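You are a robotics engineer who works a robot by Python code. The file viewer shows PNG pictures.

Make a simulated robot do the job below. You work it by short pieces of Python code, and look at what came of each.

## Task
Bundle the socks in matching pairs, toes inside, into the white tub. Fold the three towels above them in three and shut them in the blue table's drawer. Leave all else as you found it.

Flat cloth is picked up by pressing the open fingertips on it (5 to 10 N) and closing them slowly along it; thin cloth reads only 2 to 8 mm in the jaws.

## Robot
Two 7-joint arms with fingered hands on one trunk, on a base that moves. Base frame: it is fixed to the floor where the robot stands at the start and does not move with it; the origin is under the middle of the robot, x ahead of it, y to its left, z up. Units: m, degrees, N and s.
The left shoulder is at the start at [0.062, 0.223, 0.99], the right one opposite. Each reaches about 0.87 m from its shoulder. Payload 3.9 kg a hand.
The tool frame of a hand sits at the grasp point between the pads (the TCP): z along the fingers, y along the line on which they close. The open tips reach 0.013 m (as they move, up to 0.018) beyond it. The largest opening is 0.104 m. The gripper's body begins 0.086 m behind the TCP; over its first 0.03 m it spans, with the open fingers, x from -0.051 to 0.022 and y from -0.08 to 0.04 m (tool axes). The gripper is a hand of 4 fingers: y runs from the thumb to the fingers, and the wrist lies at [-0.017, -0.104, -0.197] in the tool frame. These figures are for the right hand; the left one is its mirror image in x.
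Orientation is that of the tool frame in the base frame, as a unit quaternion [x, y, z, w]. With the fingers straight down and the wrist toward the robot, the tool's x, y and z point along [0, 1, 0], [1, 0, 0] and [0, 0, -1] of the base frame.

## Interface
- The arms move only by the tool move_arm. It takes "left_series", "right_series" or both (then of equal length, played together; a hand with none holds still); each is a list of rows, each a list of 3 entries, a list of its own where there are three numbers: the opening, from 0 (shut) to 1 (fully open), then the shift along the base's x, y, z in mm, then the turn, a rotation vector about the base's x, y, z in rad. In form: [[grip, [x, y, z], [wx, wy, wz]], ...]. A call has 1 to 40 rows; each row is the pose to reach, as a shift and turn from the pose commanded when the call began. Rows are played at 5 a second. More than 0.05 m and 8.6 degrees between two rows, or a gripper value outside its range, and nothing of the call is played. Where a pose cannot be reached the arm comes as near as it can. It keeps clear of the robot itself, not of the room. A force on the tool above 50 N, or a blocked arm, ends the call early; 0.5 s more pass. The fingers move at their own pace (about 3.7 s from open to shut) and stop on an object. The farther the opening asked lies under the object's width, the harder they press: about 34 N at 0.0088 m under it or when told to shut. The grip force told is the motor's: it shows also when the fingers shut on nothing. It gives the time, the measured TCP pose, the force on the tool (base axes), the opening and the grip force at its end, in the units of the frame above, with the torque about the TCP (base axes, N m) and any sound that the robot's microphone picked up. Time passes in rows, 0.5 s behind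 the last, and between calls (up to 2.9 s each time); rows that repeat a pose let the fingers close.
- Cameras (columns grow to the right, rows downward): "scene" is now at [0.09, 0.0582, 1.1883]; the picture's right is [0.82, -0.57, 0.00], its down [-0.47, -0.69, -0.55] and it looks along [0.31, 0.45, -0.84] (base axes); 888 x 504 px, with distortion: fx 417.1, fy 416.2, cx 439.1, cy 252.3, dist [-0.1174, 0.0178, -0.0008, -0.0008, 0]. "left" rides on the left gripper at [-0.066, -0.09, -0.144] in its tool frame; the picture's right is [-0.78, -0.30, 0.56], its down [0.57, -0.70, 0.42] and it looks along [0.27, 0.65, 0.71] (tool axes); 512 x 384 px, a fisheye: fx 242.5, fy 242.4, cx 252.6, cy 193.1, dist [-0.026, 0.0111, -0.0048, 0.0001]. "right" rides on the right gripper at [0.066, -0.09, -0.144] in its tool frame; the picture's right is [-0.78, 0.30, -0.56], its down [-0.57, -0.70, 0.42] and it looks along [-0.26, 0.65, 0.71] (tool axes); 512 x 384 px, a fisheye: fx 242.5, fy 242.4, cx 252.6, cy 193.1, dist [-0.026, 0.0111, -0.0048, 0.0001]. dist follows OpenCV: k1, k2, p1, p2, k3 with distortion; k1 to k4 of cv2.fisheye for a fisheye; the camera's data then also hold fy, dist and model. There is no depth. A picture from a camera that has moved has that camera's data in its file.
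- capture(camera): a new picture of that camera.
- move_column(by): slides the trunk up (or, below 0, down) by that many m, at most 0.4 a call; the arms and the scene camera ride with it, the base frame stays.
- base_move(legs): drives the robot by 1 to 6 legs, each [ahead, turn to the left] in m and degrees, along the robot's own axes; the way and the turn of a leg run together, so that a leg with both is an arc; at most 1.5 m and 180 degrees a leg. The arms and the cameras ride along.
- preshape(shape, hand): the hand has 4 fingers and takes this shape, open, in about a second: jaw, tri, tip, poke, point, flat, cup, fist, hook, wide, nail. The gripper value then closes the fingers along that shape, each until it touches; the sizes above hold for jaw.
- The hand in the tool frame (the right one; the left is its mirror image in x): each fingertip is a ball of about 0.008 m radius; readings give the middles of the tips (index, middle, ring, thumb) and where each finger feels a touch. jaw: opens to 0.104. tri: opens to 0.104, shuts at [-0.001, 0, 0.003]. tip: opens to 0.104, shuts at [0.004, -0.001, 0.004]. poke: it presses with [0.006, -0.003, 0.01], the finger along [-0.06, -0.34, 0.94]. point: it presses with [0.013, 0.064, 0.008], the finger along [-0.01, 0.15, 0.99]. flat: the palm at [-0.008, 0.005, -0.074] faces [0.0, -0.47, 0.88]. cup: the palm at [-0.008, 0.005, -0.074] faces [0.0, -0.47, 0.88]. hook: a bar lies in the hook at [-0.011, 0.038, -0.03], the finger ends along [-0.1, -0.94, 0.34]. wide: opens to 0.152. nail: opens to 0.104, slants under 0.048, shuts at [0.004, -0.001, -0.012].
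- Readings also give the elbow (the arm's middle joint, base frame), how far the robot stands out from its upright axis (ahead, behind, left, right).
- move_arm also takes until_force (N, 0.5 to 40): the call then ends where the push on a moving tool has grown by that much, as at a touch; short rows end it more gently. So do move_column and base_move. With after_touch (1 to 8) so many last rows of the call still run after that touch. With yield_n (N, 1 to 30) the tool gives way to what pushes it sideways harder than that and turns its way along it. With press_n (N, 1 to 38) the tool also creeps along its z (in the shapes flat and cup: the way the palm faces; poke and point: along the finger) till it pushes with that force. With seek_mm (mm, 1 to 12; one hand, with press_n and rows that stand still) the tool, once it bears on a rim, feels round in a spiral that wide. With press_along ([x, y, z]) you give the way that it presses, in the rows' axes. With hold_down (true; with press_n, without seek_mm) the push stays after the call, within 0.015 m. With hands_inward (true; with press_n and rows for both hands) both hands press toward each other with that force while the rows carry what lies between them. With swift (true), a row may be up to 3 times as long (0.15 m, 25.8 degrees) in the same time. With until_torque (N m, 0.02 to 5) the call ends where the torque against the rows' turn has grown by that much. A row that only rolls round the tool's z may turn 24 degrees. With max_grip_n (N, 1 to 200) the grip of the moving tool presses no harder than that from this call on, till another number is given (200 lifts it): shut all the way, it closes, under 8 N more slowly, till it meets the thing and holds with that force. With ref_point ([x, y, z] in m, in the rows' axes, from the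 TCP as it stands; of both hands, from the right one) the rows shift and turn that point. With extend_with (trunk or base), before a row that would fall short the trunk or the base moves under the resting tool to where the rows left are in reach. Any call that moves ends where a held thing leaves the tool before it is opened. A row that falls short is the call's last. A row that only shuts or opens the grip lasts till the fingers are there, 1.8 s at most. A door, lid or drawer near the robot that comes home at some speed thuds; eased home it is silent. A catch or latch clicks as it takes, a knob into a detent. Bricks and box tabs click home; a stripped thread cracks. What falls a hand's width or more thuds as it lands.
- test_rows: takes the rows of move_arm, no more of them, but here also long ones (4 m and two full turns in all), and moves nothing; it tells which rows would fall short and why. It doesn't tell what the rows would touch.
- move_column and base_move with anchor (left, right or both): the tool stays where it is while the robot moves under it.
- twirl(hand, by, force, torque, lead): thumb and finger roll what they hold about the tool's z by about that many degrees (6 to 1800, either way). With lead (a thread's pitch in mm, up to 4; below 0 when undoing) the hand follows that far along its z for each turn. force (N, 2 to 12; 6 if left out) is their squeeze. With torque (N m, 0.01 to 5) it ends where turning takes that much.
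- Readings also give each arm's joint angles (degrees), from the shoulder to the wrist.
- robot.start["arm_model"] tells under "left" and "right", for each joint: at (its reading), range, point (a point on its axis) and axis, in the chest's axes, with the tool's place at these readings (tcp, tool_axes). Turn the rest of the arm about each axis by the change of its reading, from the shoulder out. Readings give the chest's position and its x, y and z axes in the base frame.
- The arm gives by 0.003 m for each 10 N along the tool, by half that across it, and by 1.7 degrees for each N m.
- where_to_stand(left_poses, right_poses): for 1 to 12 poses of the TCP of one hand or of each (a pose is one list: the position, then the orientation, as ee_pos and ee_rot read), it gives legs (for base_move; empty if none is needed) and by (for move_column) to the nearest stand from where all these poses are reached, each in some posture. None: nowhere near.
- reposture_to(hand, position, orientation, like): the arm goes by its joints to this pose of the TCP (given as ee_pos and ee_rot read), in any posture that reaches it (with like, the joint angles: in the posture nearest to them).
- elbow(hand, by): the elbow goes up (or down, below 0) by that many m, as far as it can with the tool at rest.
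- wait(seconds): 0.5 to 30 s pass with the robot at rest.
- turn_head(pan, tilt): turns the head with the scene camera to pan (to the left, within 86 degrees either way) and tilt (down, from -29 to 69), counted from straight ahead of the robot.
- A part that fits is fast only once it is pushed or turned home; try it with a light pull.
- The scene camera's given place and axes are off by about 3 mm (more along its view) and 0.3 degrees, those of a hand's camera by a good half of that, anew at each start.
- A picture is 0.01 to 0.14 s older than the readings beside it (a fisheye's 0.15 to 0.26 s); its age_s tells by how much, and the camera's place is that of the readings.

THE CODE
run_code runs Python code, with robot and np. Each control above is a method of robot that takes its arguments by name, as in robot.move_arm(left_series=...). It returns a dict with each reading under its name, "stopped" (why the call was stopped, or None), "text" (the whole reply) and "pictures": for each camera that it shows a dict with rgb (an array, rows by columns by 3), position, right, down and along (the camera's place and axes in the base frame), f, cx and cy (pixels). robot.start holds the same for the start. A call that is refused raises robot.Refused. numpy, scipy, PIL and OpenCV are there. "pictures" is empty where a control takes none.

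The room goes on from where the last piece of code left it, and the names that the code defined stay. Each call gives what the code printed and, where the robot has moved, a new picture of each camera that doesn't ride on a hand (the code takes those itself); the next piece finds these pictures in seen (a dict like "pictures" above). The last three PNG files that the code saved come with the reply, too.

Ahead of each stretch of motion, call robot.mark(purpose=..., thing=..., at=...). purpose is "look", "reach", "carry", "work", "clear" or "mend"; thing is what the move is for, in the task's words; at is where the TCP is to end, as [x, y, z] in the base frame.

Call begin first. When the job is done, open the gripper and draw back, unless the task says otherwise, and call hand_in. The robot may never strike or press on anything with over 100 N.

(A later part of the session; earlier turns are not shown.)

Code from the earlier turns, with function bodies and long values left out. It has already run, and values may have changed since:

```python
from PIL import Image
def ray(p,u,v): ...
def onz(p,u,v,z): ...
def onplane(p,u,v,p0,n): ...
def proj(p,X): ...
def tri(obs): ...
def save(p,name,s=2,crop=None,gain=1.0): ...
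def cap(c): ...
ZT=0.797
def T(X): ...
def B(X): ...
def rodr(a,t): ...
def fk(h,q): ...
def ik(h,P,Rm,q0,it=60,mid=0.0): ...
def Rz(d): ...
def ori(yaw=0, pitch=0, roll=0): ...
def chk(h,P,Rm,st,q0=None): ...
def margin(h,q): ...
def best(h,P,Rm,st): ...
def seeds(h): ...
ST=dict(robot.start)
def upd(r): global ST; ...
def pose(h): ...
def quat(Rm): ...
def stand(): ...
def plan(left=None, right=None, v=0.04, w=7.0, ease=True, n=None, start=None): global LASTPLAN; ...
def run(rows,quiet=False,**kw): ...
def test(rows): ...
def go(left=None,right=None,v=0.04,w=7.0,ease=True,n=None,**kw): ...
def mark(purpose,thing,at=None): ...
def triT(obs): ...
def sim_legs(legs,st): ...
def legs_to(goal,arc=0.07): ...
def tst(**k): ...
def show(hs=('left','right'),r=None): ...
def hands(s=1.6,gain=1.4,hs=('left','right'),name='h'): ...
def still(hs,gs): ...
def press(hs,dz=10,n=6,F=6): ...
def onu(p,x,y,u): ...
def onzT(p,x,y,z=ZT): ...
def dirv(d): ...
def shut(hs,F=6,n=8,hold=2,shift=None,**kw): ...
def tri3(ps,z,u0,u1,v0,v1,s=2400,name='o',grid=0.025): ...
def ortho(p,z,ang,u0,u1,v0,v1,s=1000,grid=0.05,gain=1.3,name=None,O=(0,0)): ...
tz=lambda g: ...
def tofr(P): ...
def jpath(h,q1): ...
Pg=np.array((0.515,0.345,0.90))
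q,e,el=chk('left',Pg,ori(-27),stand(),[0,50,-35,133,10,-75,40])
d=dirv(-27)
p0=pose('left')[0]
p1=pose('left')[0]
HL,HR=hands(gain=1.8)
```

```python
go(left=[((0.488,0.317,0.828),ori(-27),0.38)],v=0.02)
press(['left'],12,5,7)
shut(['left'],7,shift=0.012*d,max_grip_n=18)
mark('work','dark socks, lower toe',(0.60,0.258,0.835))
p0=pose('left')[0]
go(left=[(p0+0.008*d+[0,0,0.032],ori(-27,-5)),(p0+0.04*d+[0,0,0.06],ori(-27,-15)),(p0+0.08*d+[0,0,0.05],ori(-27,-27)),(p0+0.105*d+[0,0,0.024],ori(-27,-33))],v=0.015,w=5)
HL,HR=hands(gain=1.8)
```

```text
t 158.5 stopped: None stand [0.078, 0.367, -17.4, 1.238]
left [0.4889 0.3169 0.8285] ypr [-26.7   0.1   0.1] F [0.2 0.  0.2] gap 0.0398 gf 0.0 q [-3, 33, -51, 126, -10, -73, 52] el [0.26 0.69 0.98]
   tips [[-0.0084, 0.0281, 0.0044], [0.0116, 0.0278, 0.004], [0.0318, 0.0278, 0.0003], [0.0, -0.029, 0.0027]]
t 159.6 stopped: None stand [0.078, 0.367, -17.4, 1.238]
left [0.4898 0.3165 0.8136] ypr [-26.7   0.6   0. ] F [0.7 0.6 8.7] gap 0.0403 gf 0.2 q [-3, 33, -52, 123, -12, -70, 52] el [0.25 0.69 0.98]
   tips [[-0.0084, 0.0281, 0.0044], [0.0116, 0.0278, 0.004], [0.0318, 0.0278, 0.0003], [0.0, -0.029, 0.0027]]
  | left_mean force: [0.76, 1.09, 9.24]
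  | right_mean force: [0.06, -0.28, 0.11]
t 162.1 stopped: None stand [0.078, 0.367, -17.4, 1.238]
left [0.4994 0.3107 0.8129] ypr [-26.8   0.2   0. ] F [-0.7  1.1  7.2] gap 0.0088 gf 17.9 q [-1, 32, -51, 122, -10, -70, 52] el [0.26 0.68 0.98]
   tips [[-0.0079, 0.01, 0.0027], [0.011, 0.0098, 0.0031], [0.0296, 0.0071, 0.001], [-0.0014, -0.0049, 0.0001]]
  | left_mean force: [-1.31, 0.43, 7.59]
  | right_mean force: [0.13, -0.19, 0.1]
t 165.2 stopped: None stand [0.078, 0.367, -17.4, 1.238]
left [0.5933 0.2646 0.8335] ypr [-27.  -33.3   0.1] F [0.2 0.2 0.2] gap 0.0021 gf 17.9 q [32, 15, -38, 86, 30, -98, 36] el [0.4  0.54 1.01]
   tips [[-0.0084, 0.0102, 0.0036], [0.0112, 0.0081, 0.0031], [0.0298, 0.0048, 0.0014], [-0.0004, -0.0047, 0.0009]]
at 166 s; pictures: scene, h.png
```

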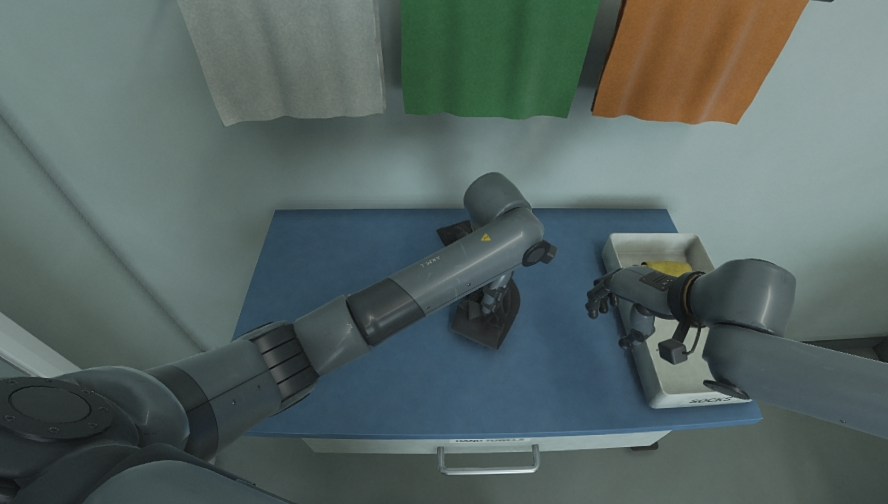

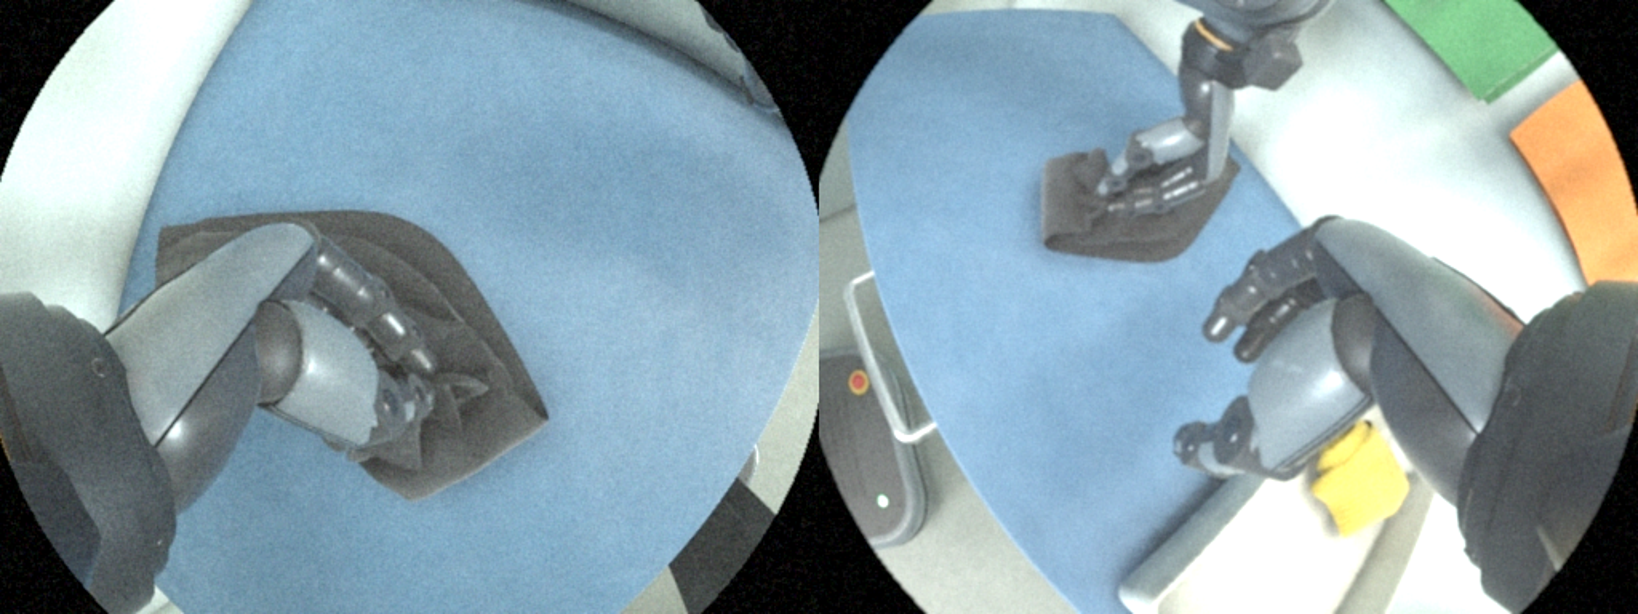

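```python
p1=pose('left')[0]
go(left=[(p1+0.003*d+[0,0,0.005],None,0.26)],n=6,ease=False,quiet=True)
mark('reach','dark socks, fold',(0.555,0.28,0.815))
go(left=[(p1+0.014*d+[0,0,0.04],ori(-27,-27),0.32),((0.565,0.285,0.895),ori(-27,0),0.36)],v=0.025)
HL,HR=hands(gain=1.8); S=cap('scene')
tri3([S,HL,HR],ZT+0.010,0.48,0.88,0.17,0.40,2500)
```

```text
t 172.4 stopped: None stand [0.078, 0.367, -17.4, 1.239]
left [0.5645 0.2843 0.8957] ypr [-27.1  -0.1  -0.1] F [ 0.2  0.  -0.1] gap 0.0374 gf 0.1 q [12, 28, -44, 122, 3, -82, 45] el [0.33 0.64 0.98]
   tips [[-0.0084, 0.0263, 0.0039], [0.0112, 0.0269, 0.0036], [0.0315, 0.0265, 0.0], [0.0007, -0.0266, 0.0035]]
at 172 s; pictures: scene, h.png, o.png
```

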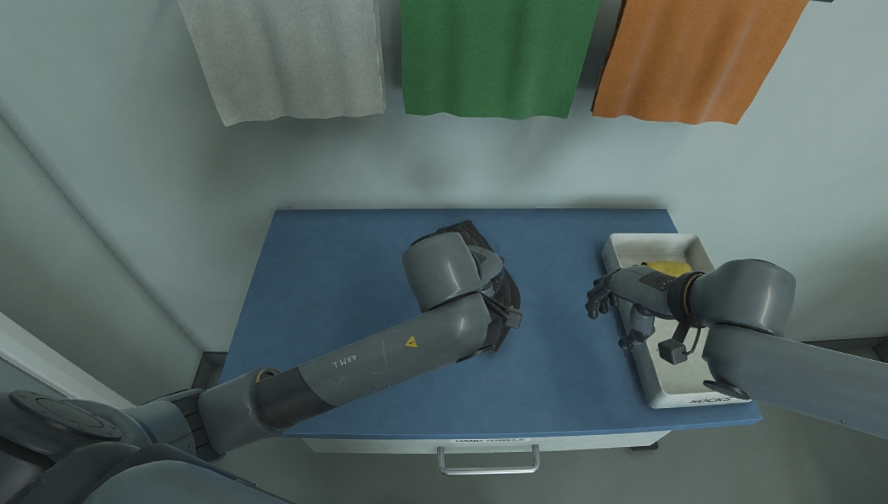

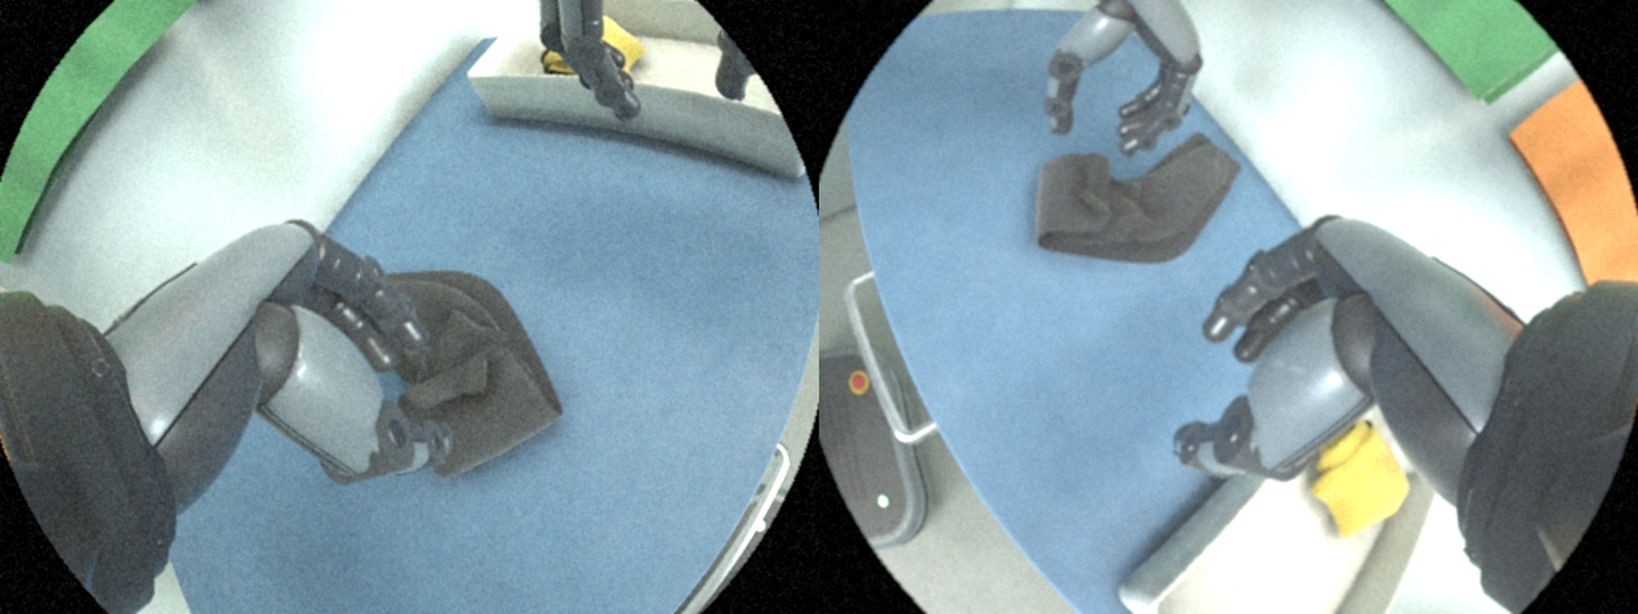

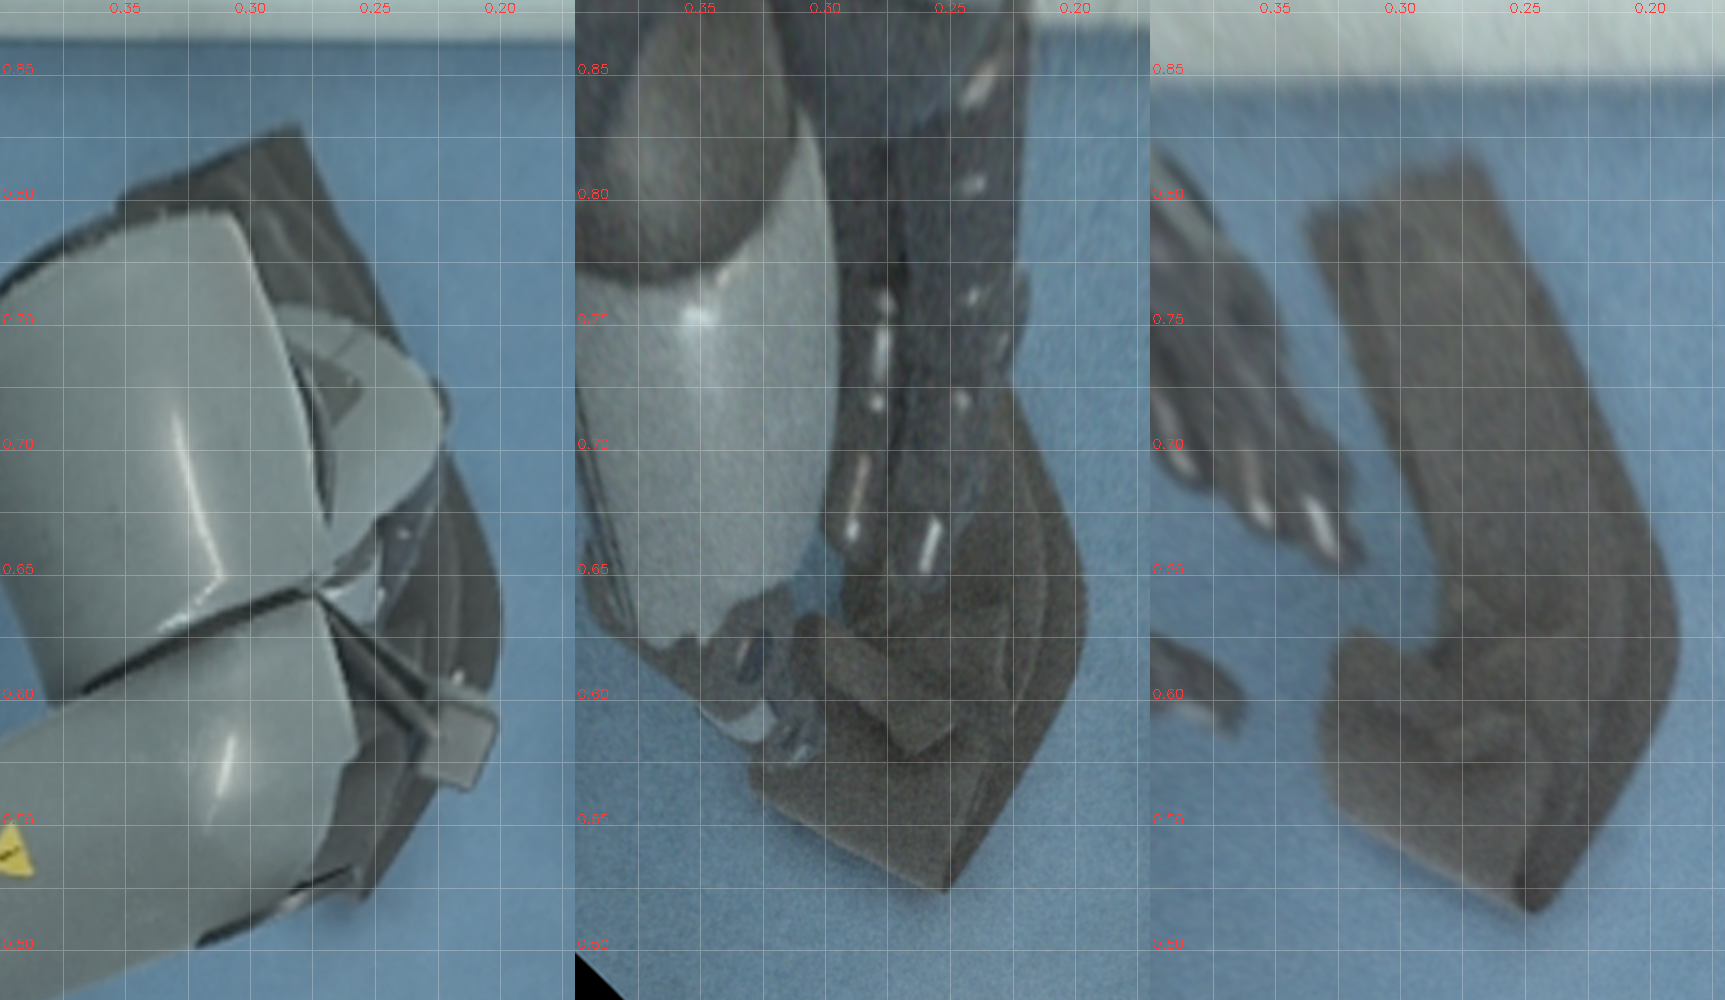

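```python
go(left=[((0.555,0.283,0.865),ori(-27,5),0.37),((0.557,0.282,0.833),ori(-27,8),0.37)],v=0.025)
press(['left'],14,5,8)
shut(['left'],8,n=7,shift=0.010*d,max_grip_n=15)
p0=pose('left')[0]
mark('work','dark socks, fold',(0.695,0.28,0.838))
go(left=[(p0+0.008*d+[0,0,0.035],ori(-27,3)),((0.605,0.268,0.882),ori(-12,-8))],v=0.015,w=5)
HL,HR=hands(gain=1.8)
```

```text
t 173.8 stopped: None stand [0.078, 0.367, -17.4, 1.239]
left [0.5572 0.2818 0.8329] ypr [-27.2   8.2   0.2] F [ 0.2 -0.1  0.2] gap 0.0385 gf 0.0 q [4, 29, -49, 115, -12, -64, 52] el [0.29 0.66 0.98]
   tips [[-0.0084, 0.0263, 0.0039], [0.0116, 0.0271, 0.0047], [0.0315, 0.0265, 0.0], [0.0, -0.0271, 0.0032]]
t 175.1 stopped: None stand [0.078, 0.367, -17.4, 1.239]
left [0.5571 0.2816 0.8178] ypr [-27.1   8.7   0.1] F [0.3 0.9 9.6] gap 0.038 gf 0.2 q [3, 28, -49, 113, -14, -61, 53] el [0.28 0.66 0.98]
   tips [[-0.0096, 0.0267, 0.0044], [0.0116, 0.0271, 0.0047], [0.0319, 0.0269, -0.0001], [0.0002, -0.0271, 0.0032]]
  | left_mean force: [-0.48, 1.05, 10.0]
  | left_touch: [-, -, -, [-0.0036, -0.0304, 0.0131]]
  | right_mean force: [0.11, -0.1, 0.22]
t 177.4 stopped: None stand [0.078, 0.367, -17.4, 1.239]
left [0.5656 0.2765 0.8183] ypr [-27.2   8.6   0.1] F [-0.4 -0.1  7.7] gap 0.0146 gf 15.1 q [5, 28, -49, 111, -13, -61, 52] el [0.29 0.65 0.97]
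   tips [[-0.0074, 0.0129, 0.0024], [0.0109, 0.0142, 0.0016], [0.0297, 0.0116, 0.001], [-0.0011, -0.0071, 0.0013]]
  | left_mean force: [-0.5, -0.22, 8.34]
  | right_mean force: [-0.02, -0.22, 0.16]
t 179.8 stopped: None stand [0.078, 0.367, -17.4, 1.239]
left [0.6051 0.2691 0.8773] ypr [-11.8  -8.4   0.1] F [ 0.  -0.2 -0.3] gap 0.0104 gf 15.3 q [20, 17, -40, 106, 4, -92, 52] el [0.35 0.58 0.98]
   tips [[-0.008, 0.0124, 0.0025], [0.0103, 0.0138, 0.0037], [0.0302, 0.0096, 0.0003], [-0.0002, -0.0072, 0.0014]]
at 180 s; pictures: scene, h.png
```

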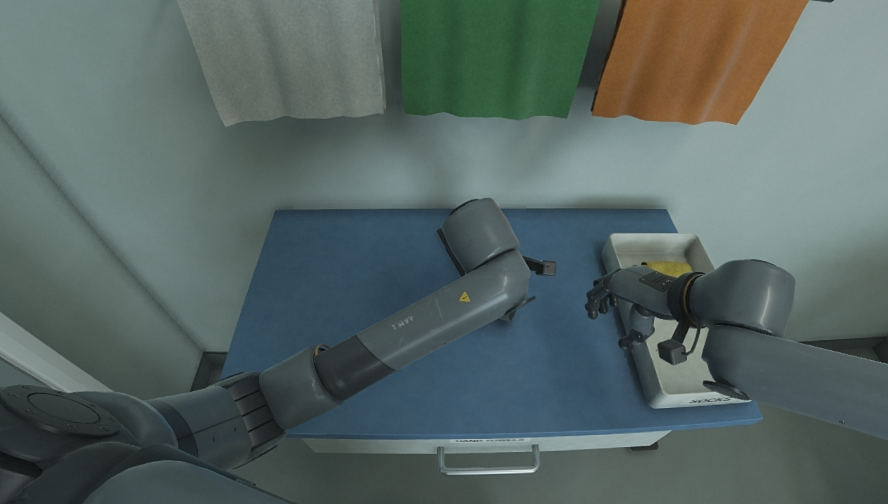

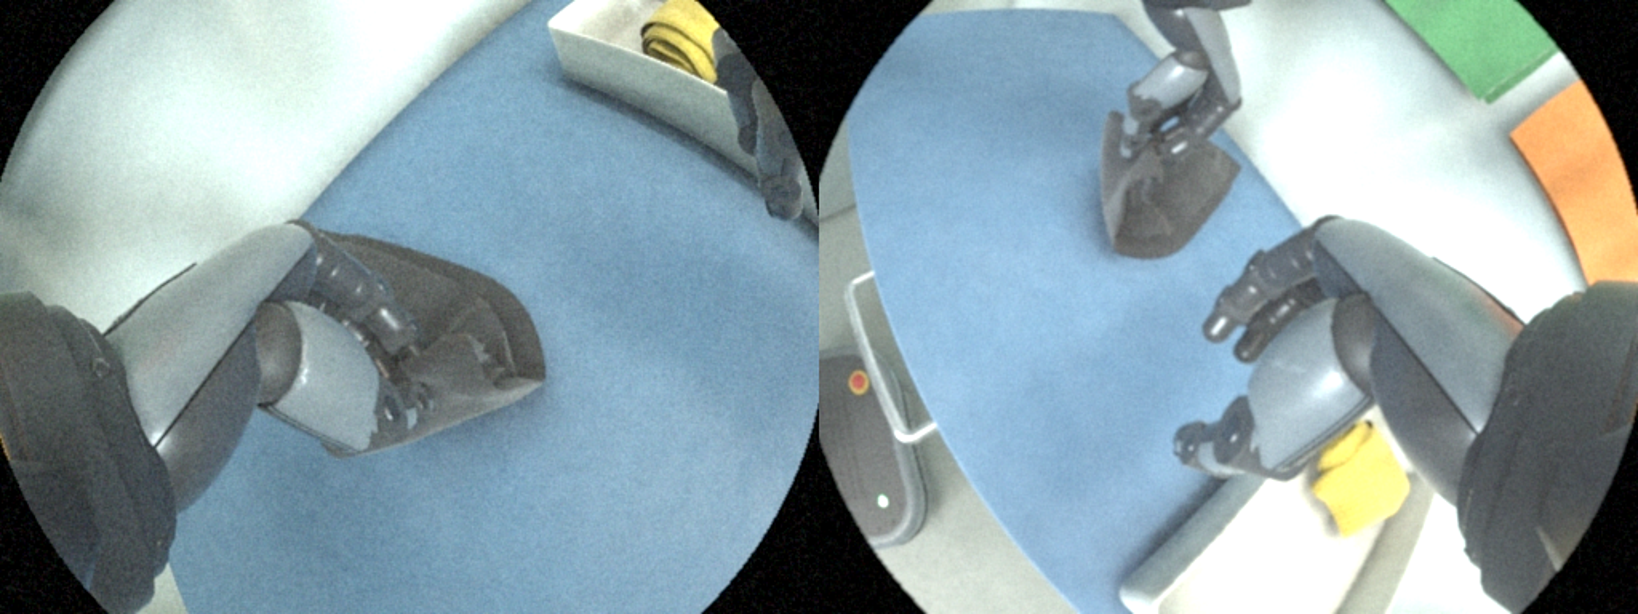

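```python
rows=plan(left=[((0.65,0.266,0.872),ori(3,-18)),((0.682,0.274,0.84),ori(15,-28))],v=0.015,w=5)
t=robot.test_rows(**rows)['text']; print(t.split('\n')[0])
if t.startswith('every row'):
    run(rows); HLa,HRa=hands(gain=1.8,name='ha')
    p1=pose('left')[0]
    go(left=[(p1+[0.003,0,0.005],None,0.3)],n=6,ease=False,quiet=True)
    mark('reach','dark socks, cuffs',(0.79,0.298,0.815))
    go(left=[((0.70,0.283,0.88),ori(18,-18),0.33),((0.775,0.315,0.875),ori(22,0),0.38)],v=0.02,w=5)
    HL,HR=hands(gain=1.8); S=cap('scene')
    tri3([S,HL,HR],ZT+0.008,0.55,0.88,0.17,0.40,2500)
```

```text
every row is in reach
t 182.2 stopped: None stand [0.078, 0.367, -17.4, 1.239]
left [0.6822 0.2733 0.8395] ypr [ 14.7 -28.1  -0.3] F [-0.1  0.4  0.1] gap 0.0101 gf 14.4 q [38, 13, -32, 74, 23, -95, 68] el [0.42 0.52 1.03]
   tips [[-0.008, 0.0124, 0.0025], [0.0103, 0.0138, 0.0037], [0.0302, 0.0096, 0.0003], [-0.0002, -0.0072, 0.0014]]
t 186.8 stopped: None stand [0.078, 0.367, -17.4, 1.239]
left [0.7759 0.3158 0.8746] ypr [22.1  0.   0.3] F [ 0.1 -0.2 -0.2] gap 0.0374 gf 0.1 q [40, 18, -39, 73, 2, -86, 79] el [0.43 0.54 1.04]
   tips [[-0.0089, 0.0274, 0.0043], [0.011, 0.0269, 0.004], [0.0313, 0.0265, -0.0005], [0.0, -0.0279, 0.0033]]
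at 187 s; pictures: scene, ha.png, h.png, o.png
```

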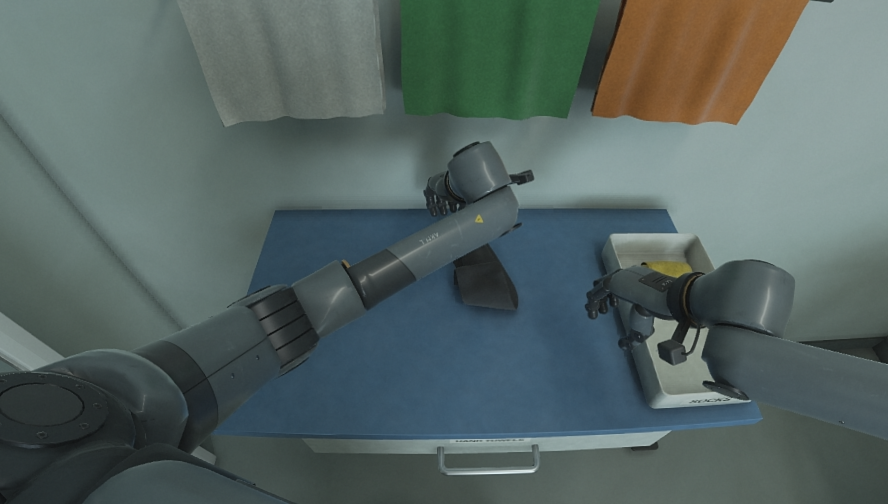

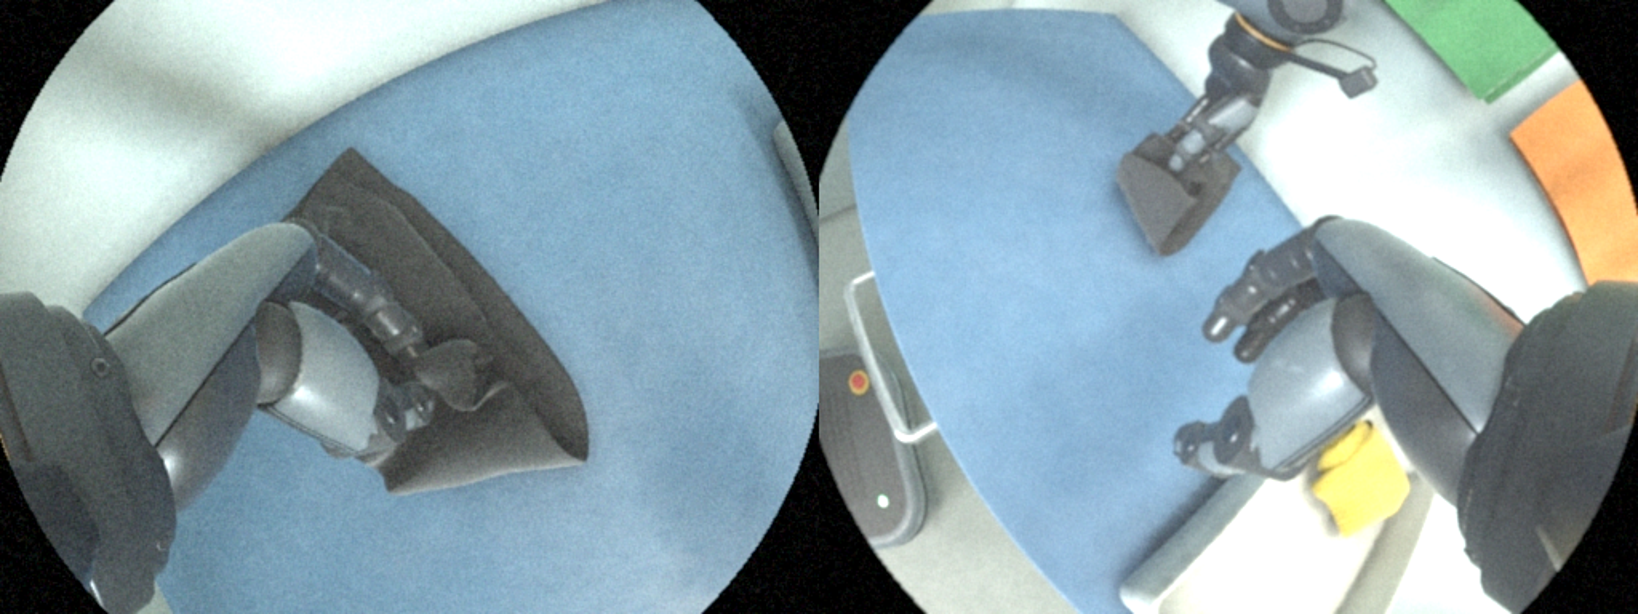

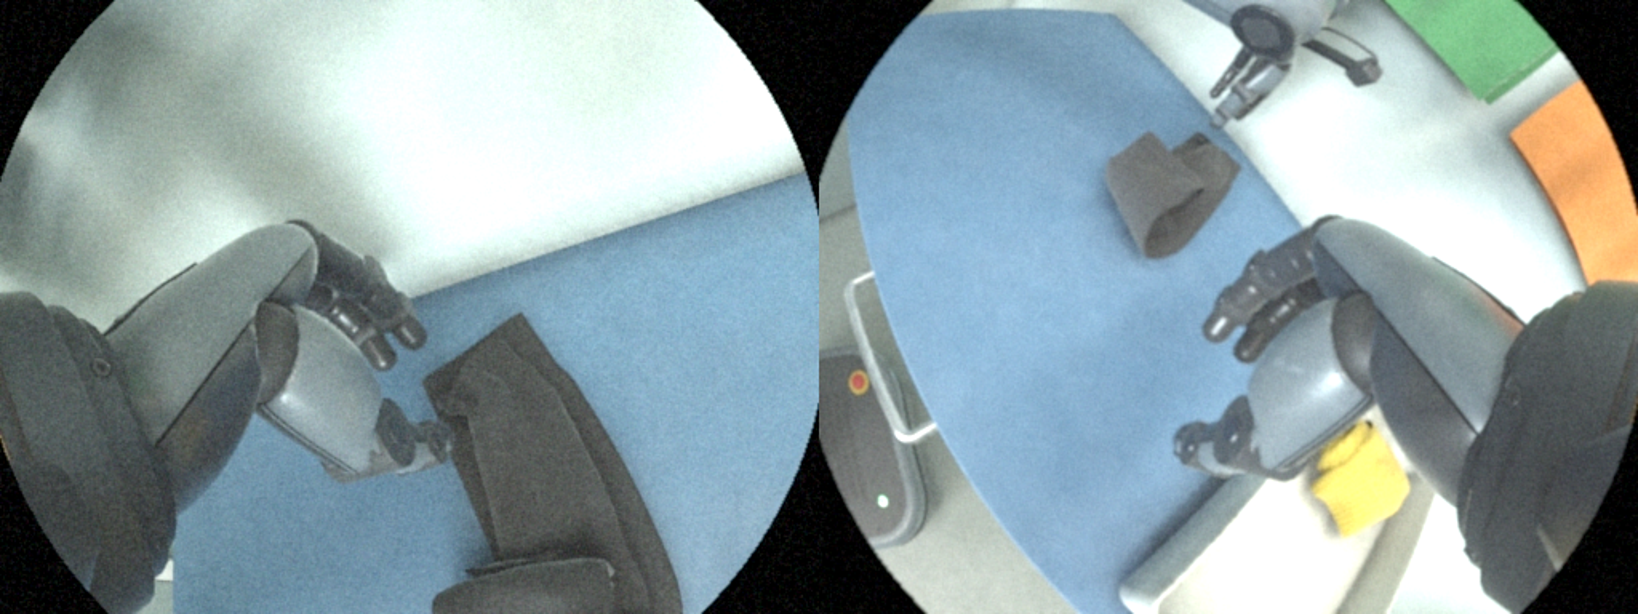

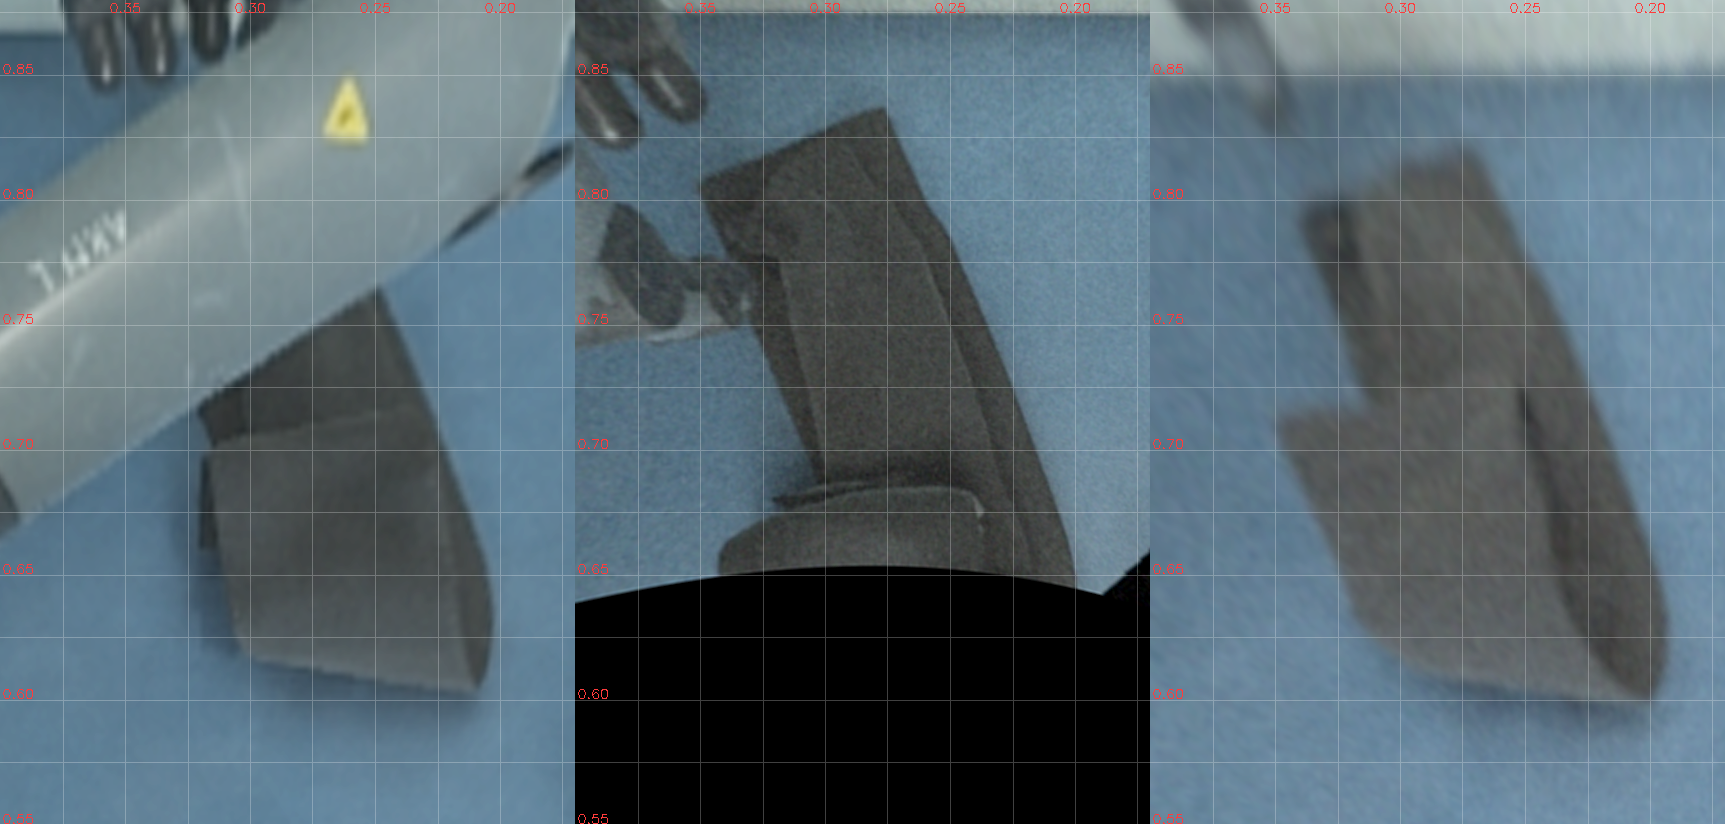

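```python
d=dirv(22)
go(left=[((0.789,0.295,0.832),ori(22,0),0.41)],v=0.02)
press(['left'],12,5,8)
shut(['left'],8,n=8,shift=-0.012*d,max_grip_n=16)
p0=pose('left')[0]
mark('work','dark socks, cuffs',(0.63,0.255,0.85))
go(left=[(p0-0.008*d+[0,0,0.035],ori(22,5)),((0.735,0.282,0.882),ori(18,18))],v=0.015,w=5)
HL,HR=hands(gain=1.8)
```

```text
t 188.1 stopped: None stand [0.078, 0.367, -17.4, 1.239]
left [0.7885 0.2951 0.8316] ypr [22.  -0.1  0.3] F [0.  0.1 0. ] gap 0.0408 gf 0.1 q [43, 13, -42, 59, 2, -78, 82] el [0.43 0.51 1.05]
   tips [[-0.0096, 0.0293, 0.0039], [0.0116, 0.0295, 0.0045], [0.0321, 0.0293, -0.0004], [0.0001, -0.0299, 0.0034]]
t 189.7 stopped: None stand [0.078, 0.367, -17.4, 1.239]
left [0.7887 0.2938 0.8175] ypr [21.9 -0.  -0.3] F [0.1 0.7 9.1] gap 0.0421 gf 0.1 q [43, 12, -42, 56, 1, -75, 83] el [0.43 0.5  1.05]
   tips [[-0.0096, 0.0293, 0.0039], [0.0116, 0.0295, 0.0045], [0.0321, 0.0293, -0.0004], [0.0013, -0.0298, 0.0033]]
  | left_mean force: [-0.19, 0.68, 8.96]
  | right_mean force: [0.1, -0.22, 0.2]
t 192.2 stopped: None stand [0.078, 0.367, -17.4, 1.239]
left [0.7789 0.2892 0.8168] ypr [21.9  0.5 -0.3] F [2.  0.2 8.9] gap 0.0122 gf 15.7 q [42, 12, -42, 58, 0, -76, 84] el [0.43 0.51 1.04]
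   tips [[-0.0078, 0.0125, 0.0034], [0.011, 0.0131, 0.0043], [0.0309, 0.0088, 0.0005], [-0.0011, -0.0076, 0.0001]]
  | left_mean force: [1.58, 1.06, 8.93]
  | right_mean force: [0.17, -0.13, 0.08]
t 194.2 stopped: None stand [0.078, 0.367, -17.4, 1.239]
left [0.7333 0.2833 0.876 ] ypr [18.3 17.4  0.3] F [ 0.2 -0.3 -0.1] gap 0.0096 gf 16.3 q [33, 17, -49, 80, -18, -87, 89] el [0.4  0.55 1.01]
   tips [[-0.0081, 0.0129, 0.0035], [0.0107, 0.0122, 0.0036], [0.0303, 0.0073, 0.0001], [0.0008, -0.0062, 0.0005]]
at 194 s; pictures: scene, h.png
```

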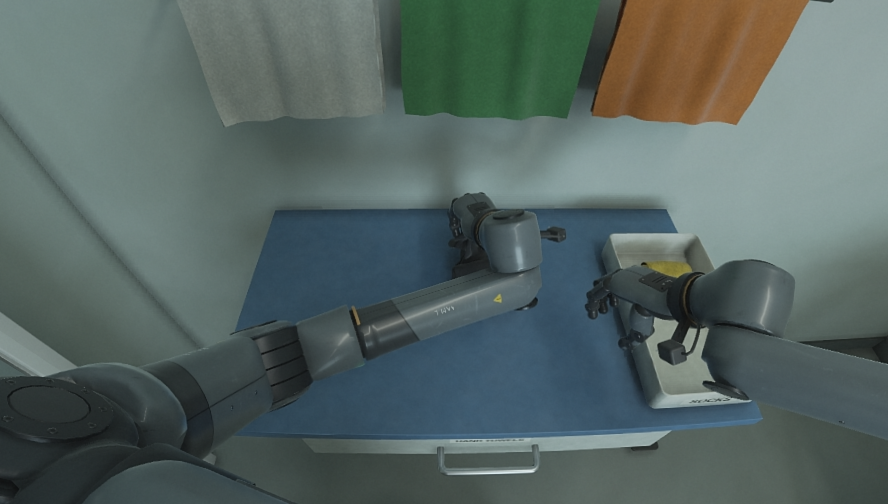

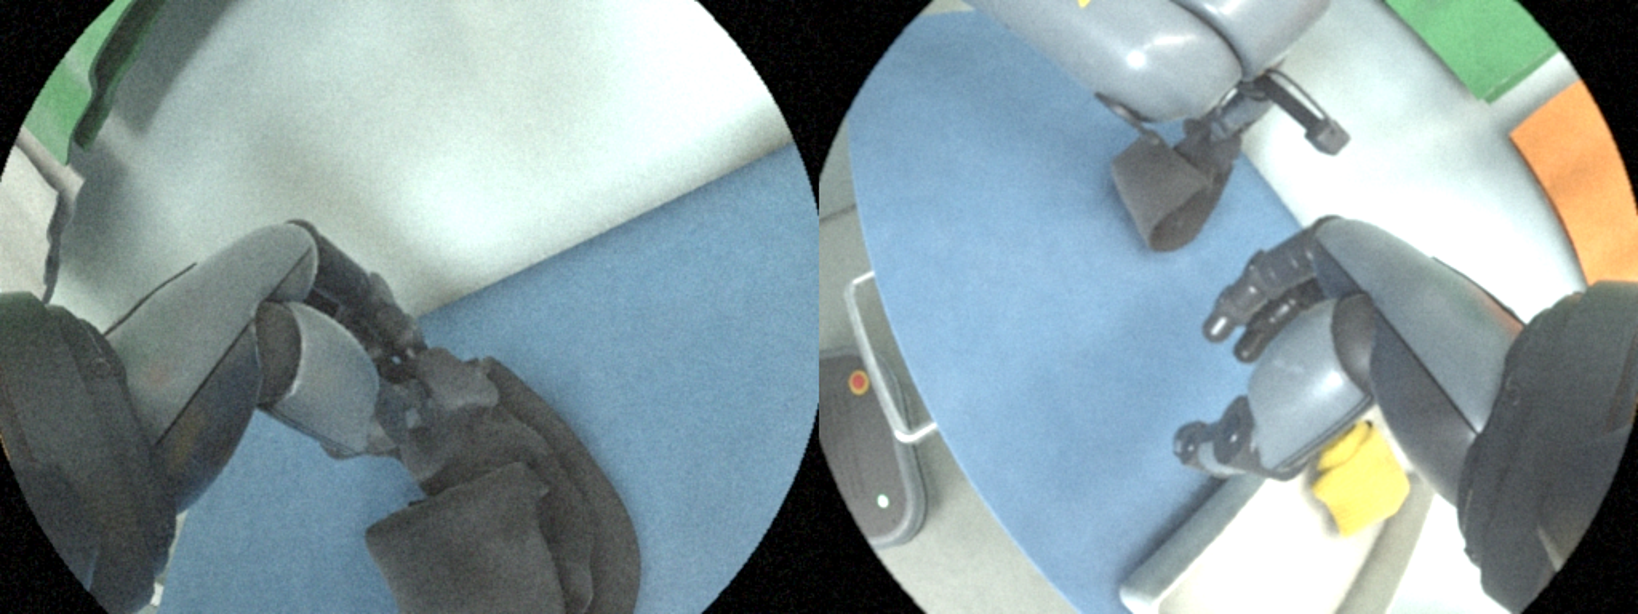

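```python
rows=plan(left=[((0.69,0.27,0.893),ori(12,26)),((0.648,0.26,0.878),ori(6,33)),((0.622,0.255,0.85),ori(3,36))],
          right=[((0.51,0.07,0.92),None,0.45),((0.52,0.05,0.92),None,0.6),((0.53,0.035,0.925),None,0.7)],v=0.015,w=5)
t=robot.test_rows(**rows)['text']; print(t.split('\n')[0])
if t.startswith('every row'):
    run(rows); HLa,HRa=hands(gain=1.8,name='ha')
```

```text
every row is in reach
t 197.1 stopped: None stand [0.078, 0.367, -17.4, 1.239]
left [0.6225 0.2543 0.8497] ypr [ 2.7 36.1  0.1] F [ 0.4 -0.2  0.7] gap 0.0062 gf 16.2 q [23, 24, -69, 90, -44, -84, 102] el [0.36 0.6  0.99]
   tips [[-0.0084, 0.011, 0.0034], [0.0105, 0.0111, 0.0043], [0.0295, 0.0056, -0.0003], [-0.0001, -0.0057, 0.0013]]
right [0.5303 0.0347 0.9242] ypr [25.1 -0.   0.4] F [-0.2 -0.4  0.3] gap 0.1058 gf 0.1 q [66, 82, -91, 123, 60, -27, 28] el [ 0.15 -0.15  1.27]
   tips [[0.0126, 0.0598, 0.002], [-0.0112, 0.0604, 0.0031], [-0.0348, 0.0602, 0.0006], [-0.0002, -0.0616, 0.0006]]
at 197 s; pictures: scene, ha.png
```

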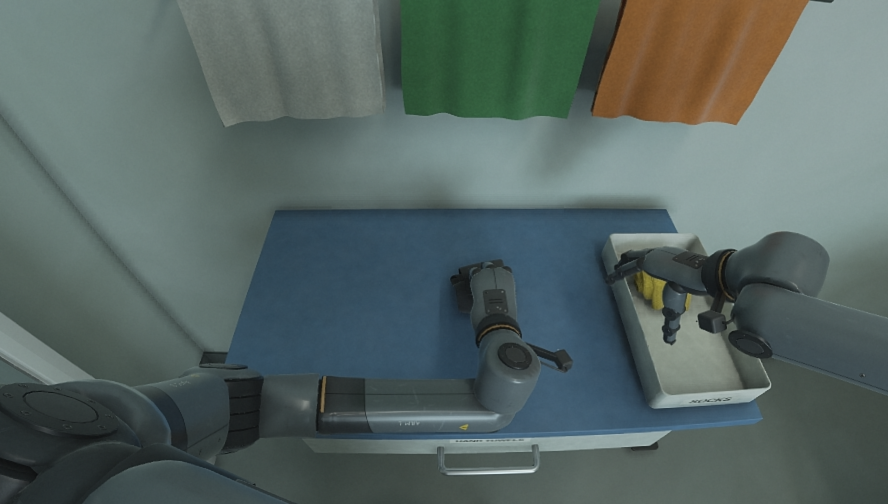

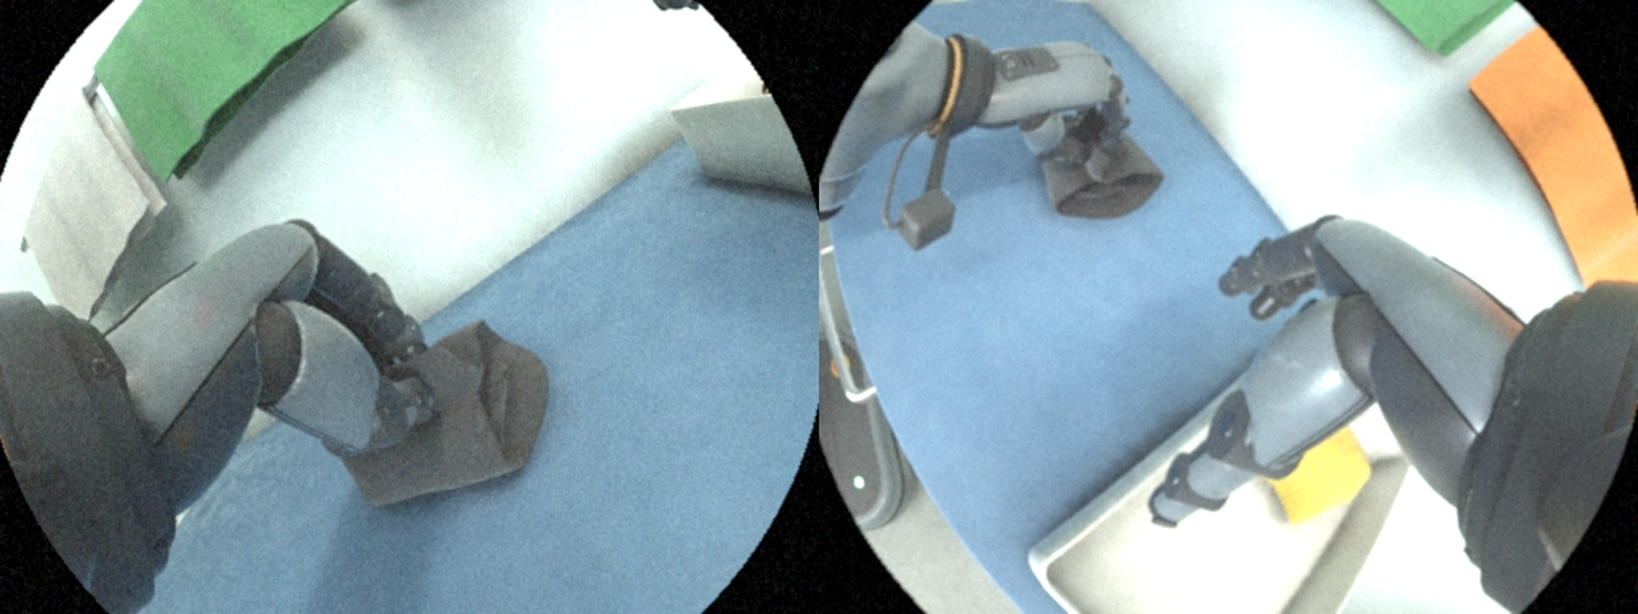

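```python
go(left=[((0.615,0.254,0.844),None,0),((0.61,0.254,0.844),None,0.22)],n=7,ease=False,quiet=True)
mark('clear','dark socks',(0.66,0.47,0.92))
go(left=[((0.59,0.254,0.842),None,0.28),((0.575,0.27,0.872),ori(0,28),0.35),((0.62,0.37,0.91),ori(-10,8),0.4),((0.66,0.47,0.92),ori(-20,0),0.43)],v=0.025,w=6)
HL,HR=hands(gain=1.9); S=cap('scene')
tri3([S,HL,HR],ZT+0.025,0.52,0.76,0.15,0.38,2600)
```

```text
t 202.4 stopped: None stand [0.078, 0.367, -17.4, 1.238]
left [0.6594 0.4704 0.9202] ypr [-20.    0.3  -0. ] F [-0.4 -0.1 -0.1] gap 0.0434 gf 0.1 q [9, 69, -31, 126, 32, -60, 53] el [0.35 0.79 1.13]
   tips [[-0.0091, 0.0301, 0.0045], [0.0109, 0.03, 0.0039], [0.0326, 0.0298, -0.0001], [0.0002, -0.0306, 0.0035]]
at 202 s; pictures: scene, h.png, o.png
```

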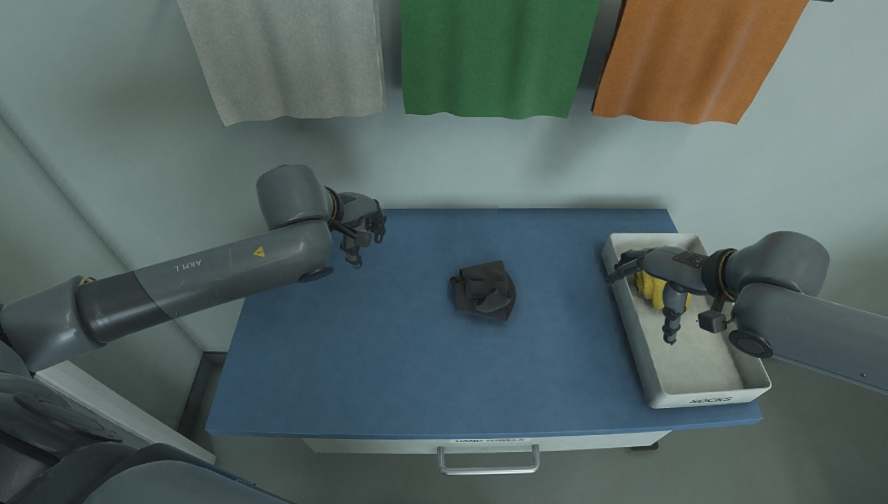

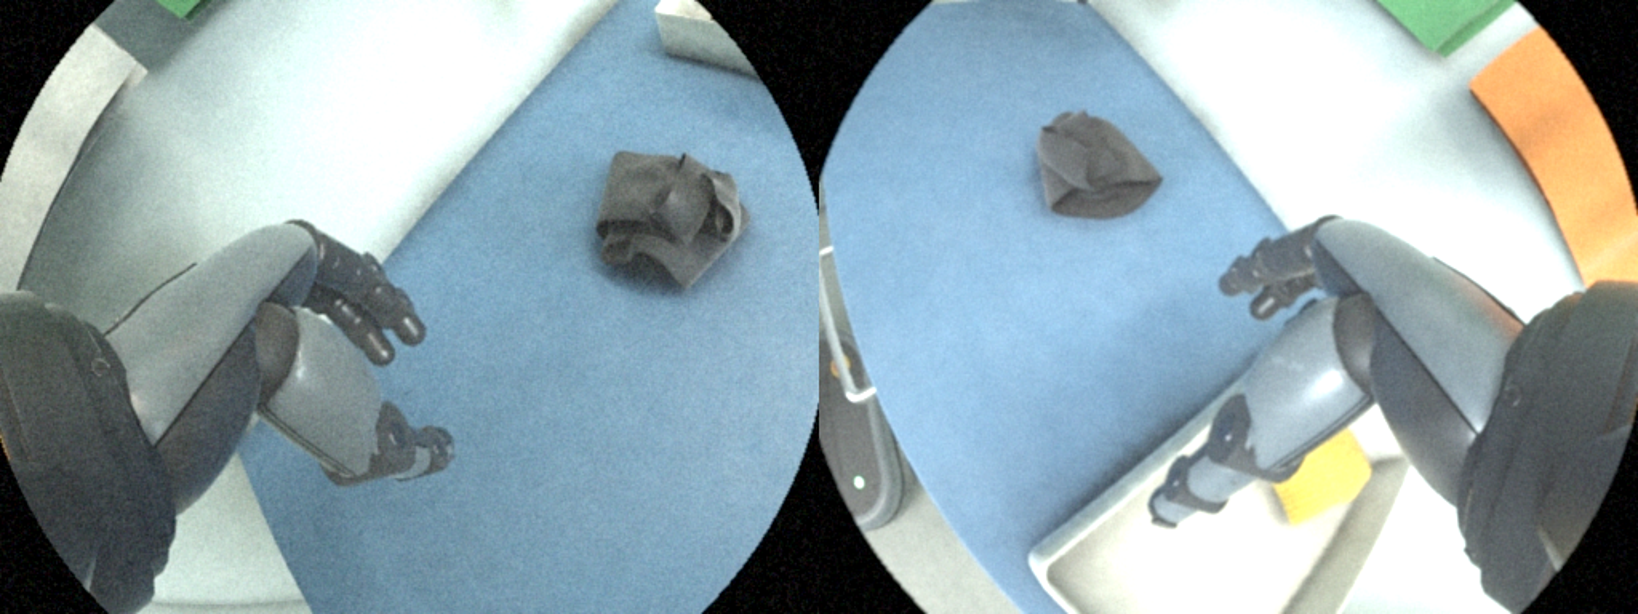

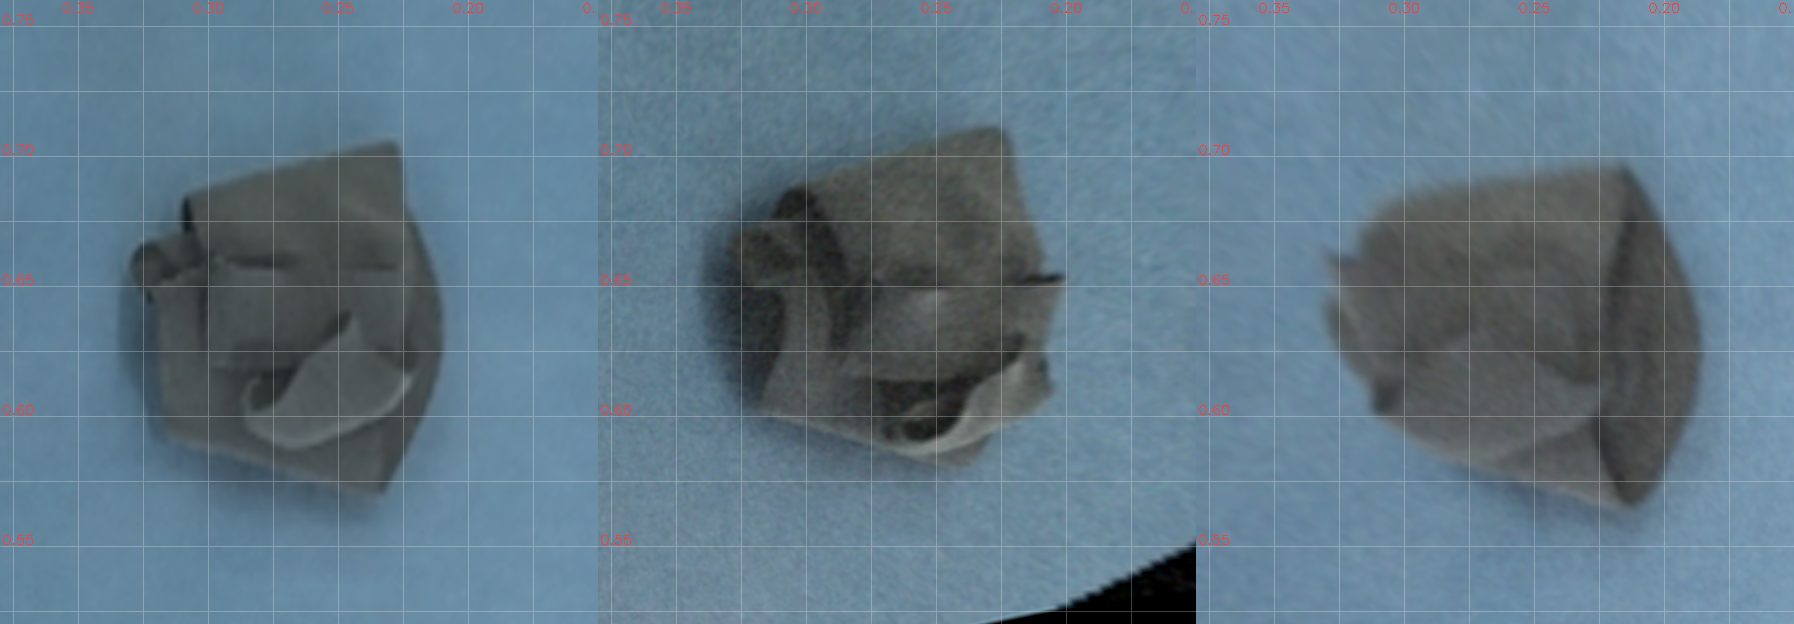

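```python
def avg(c,n=4):
    ps=[cap(c) for _ in range(n)]; p=dict(ps[0]); p['rgb']=np.mean([x['rgb'] for x in ps],0).astype(np.uint8); return p
HL=avg('left');HR=avg('right');S=avg('scene')
def zoom(p,box,s,gain):
    im=(255*np.clip(p['rgb']/255.*gain,0,1)**0.8).astype(np.uint8); im=Image.fromarray(im).crop(box); return np.array(im.resize((int(im.width*s),int(im.height*s)),Image.BICUBIC))
Image.fromarray(np.hstack([zoom(HL,(360,80,480,200),5,3.0),zoom(HR,(115,45,235,165),5,2.4),zoom(S,(432,240,532,340),6,3.0)])).save('z.png')
```

```text
at 202 s; pictures: z.png
```

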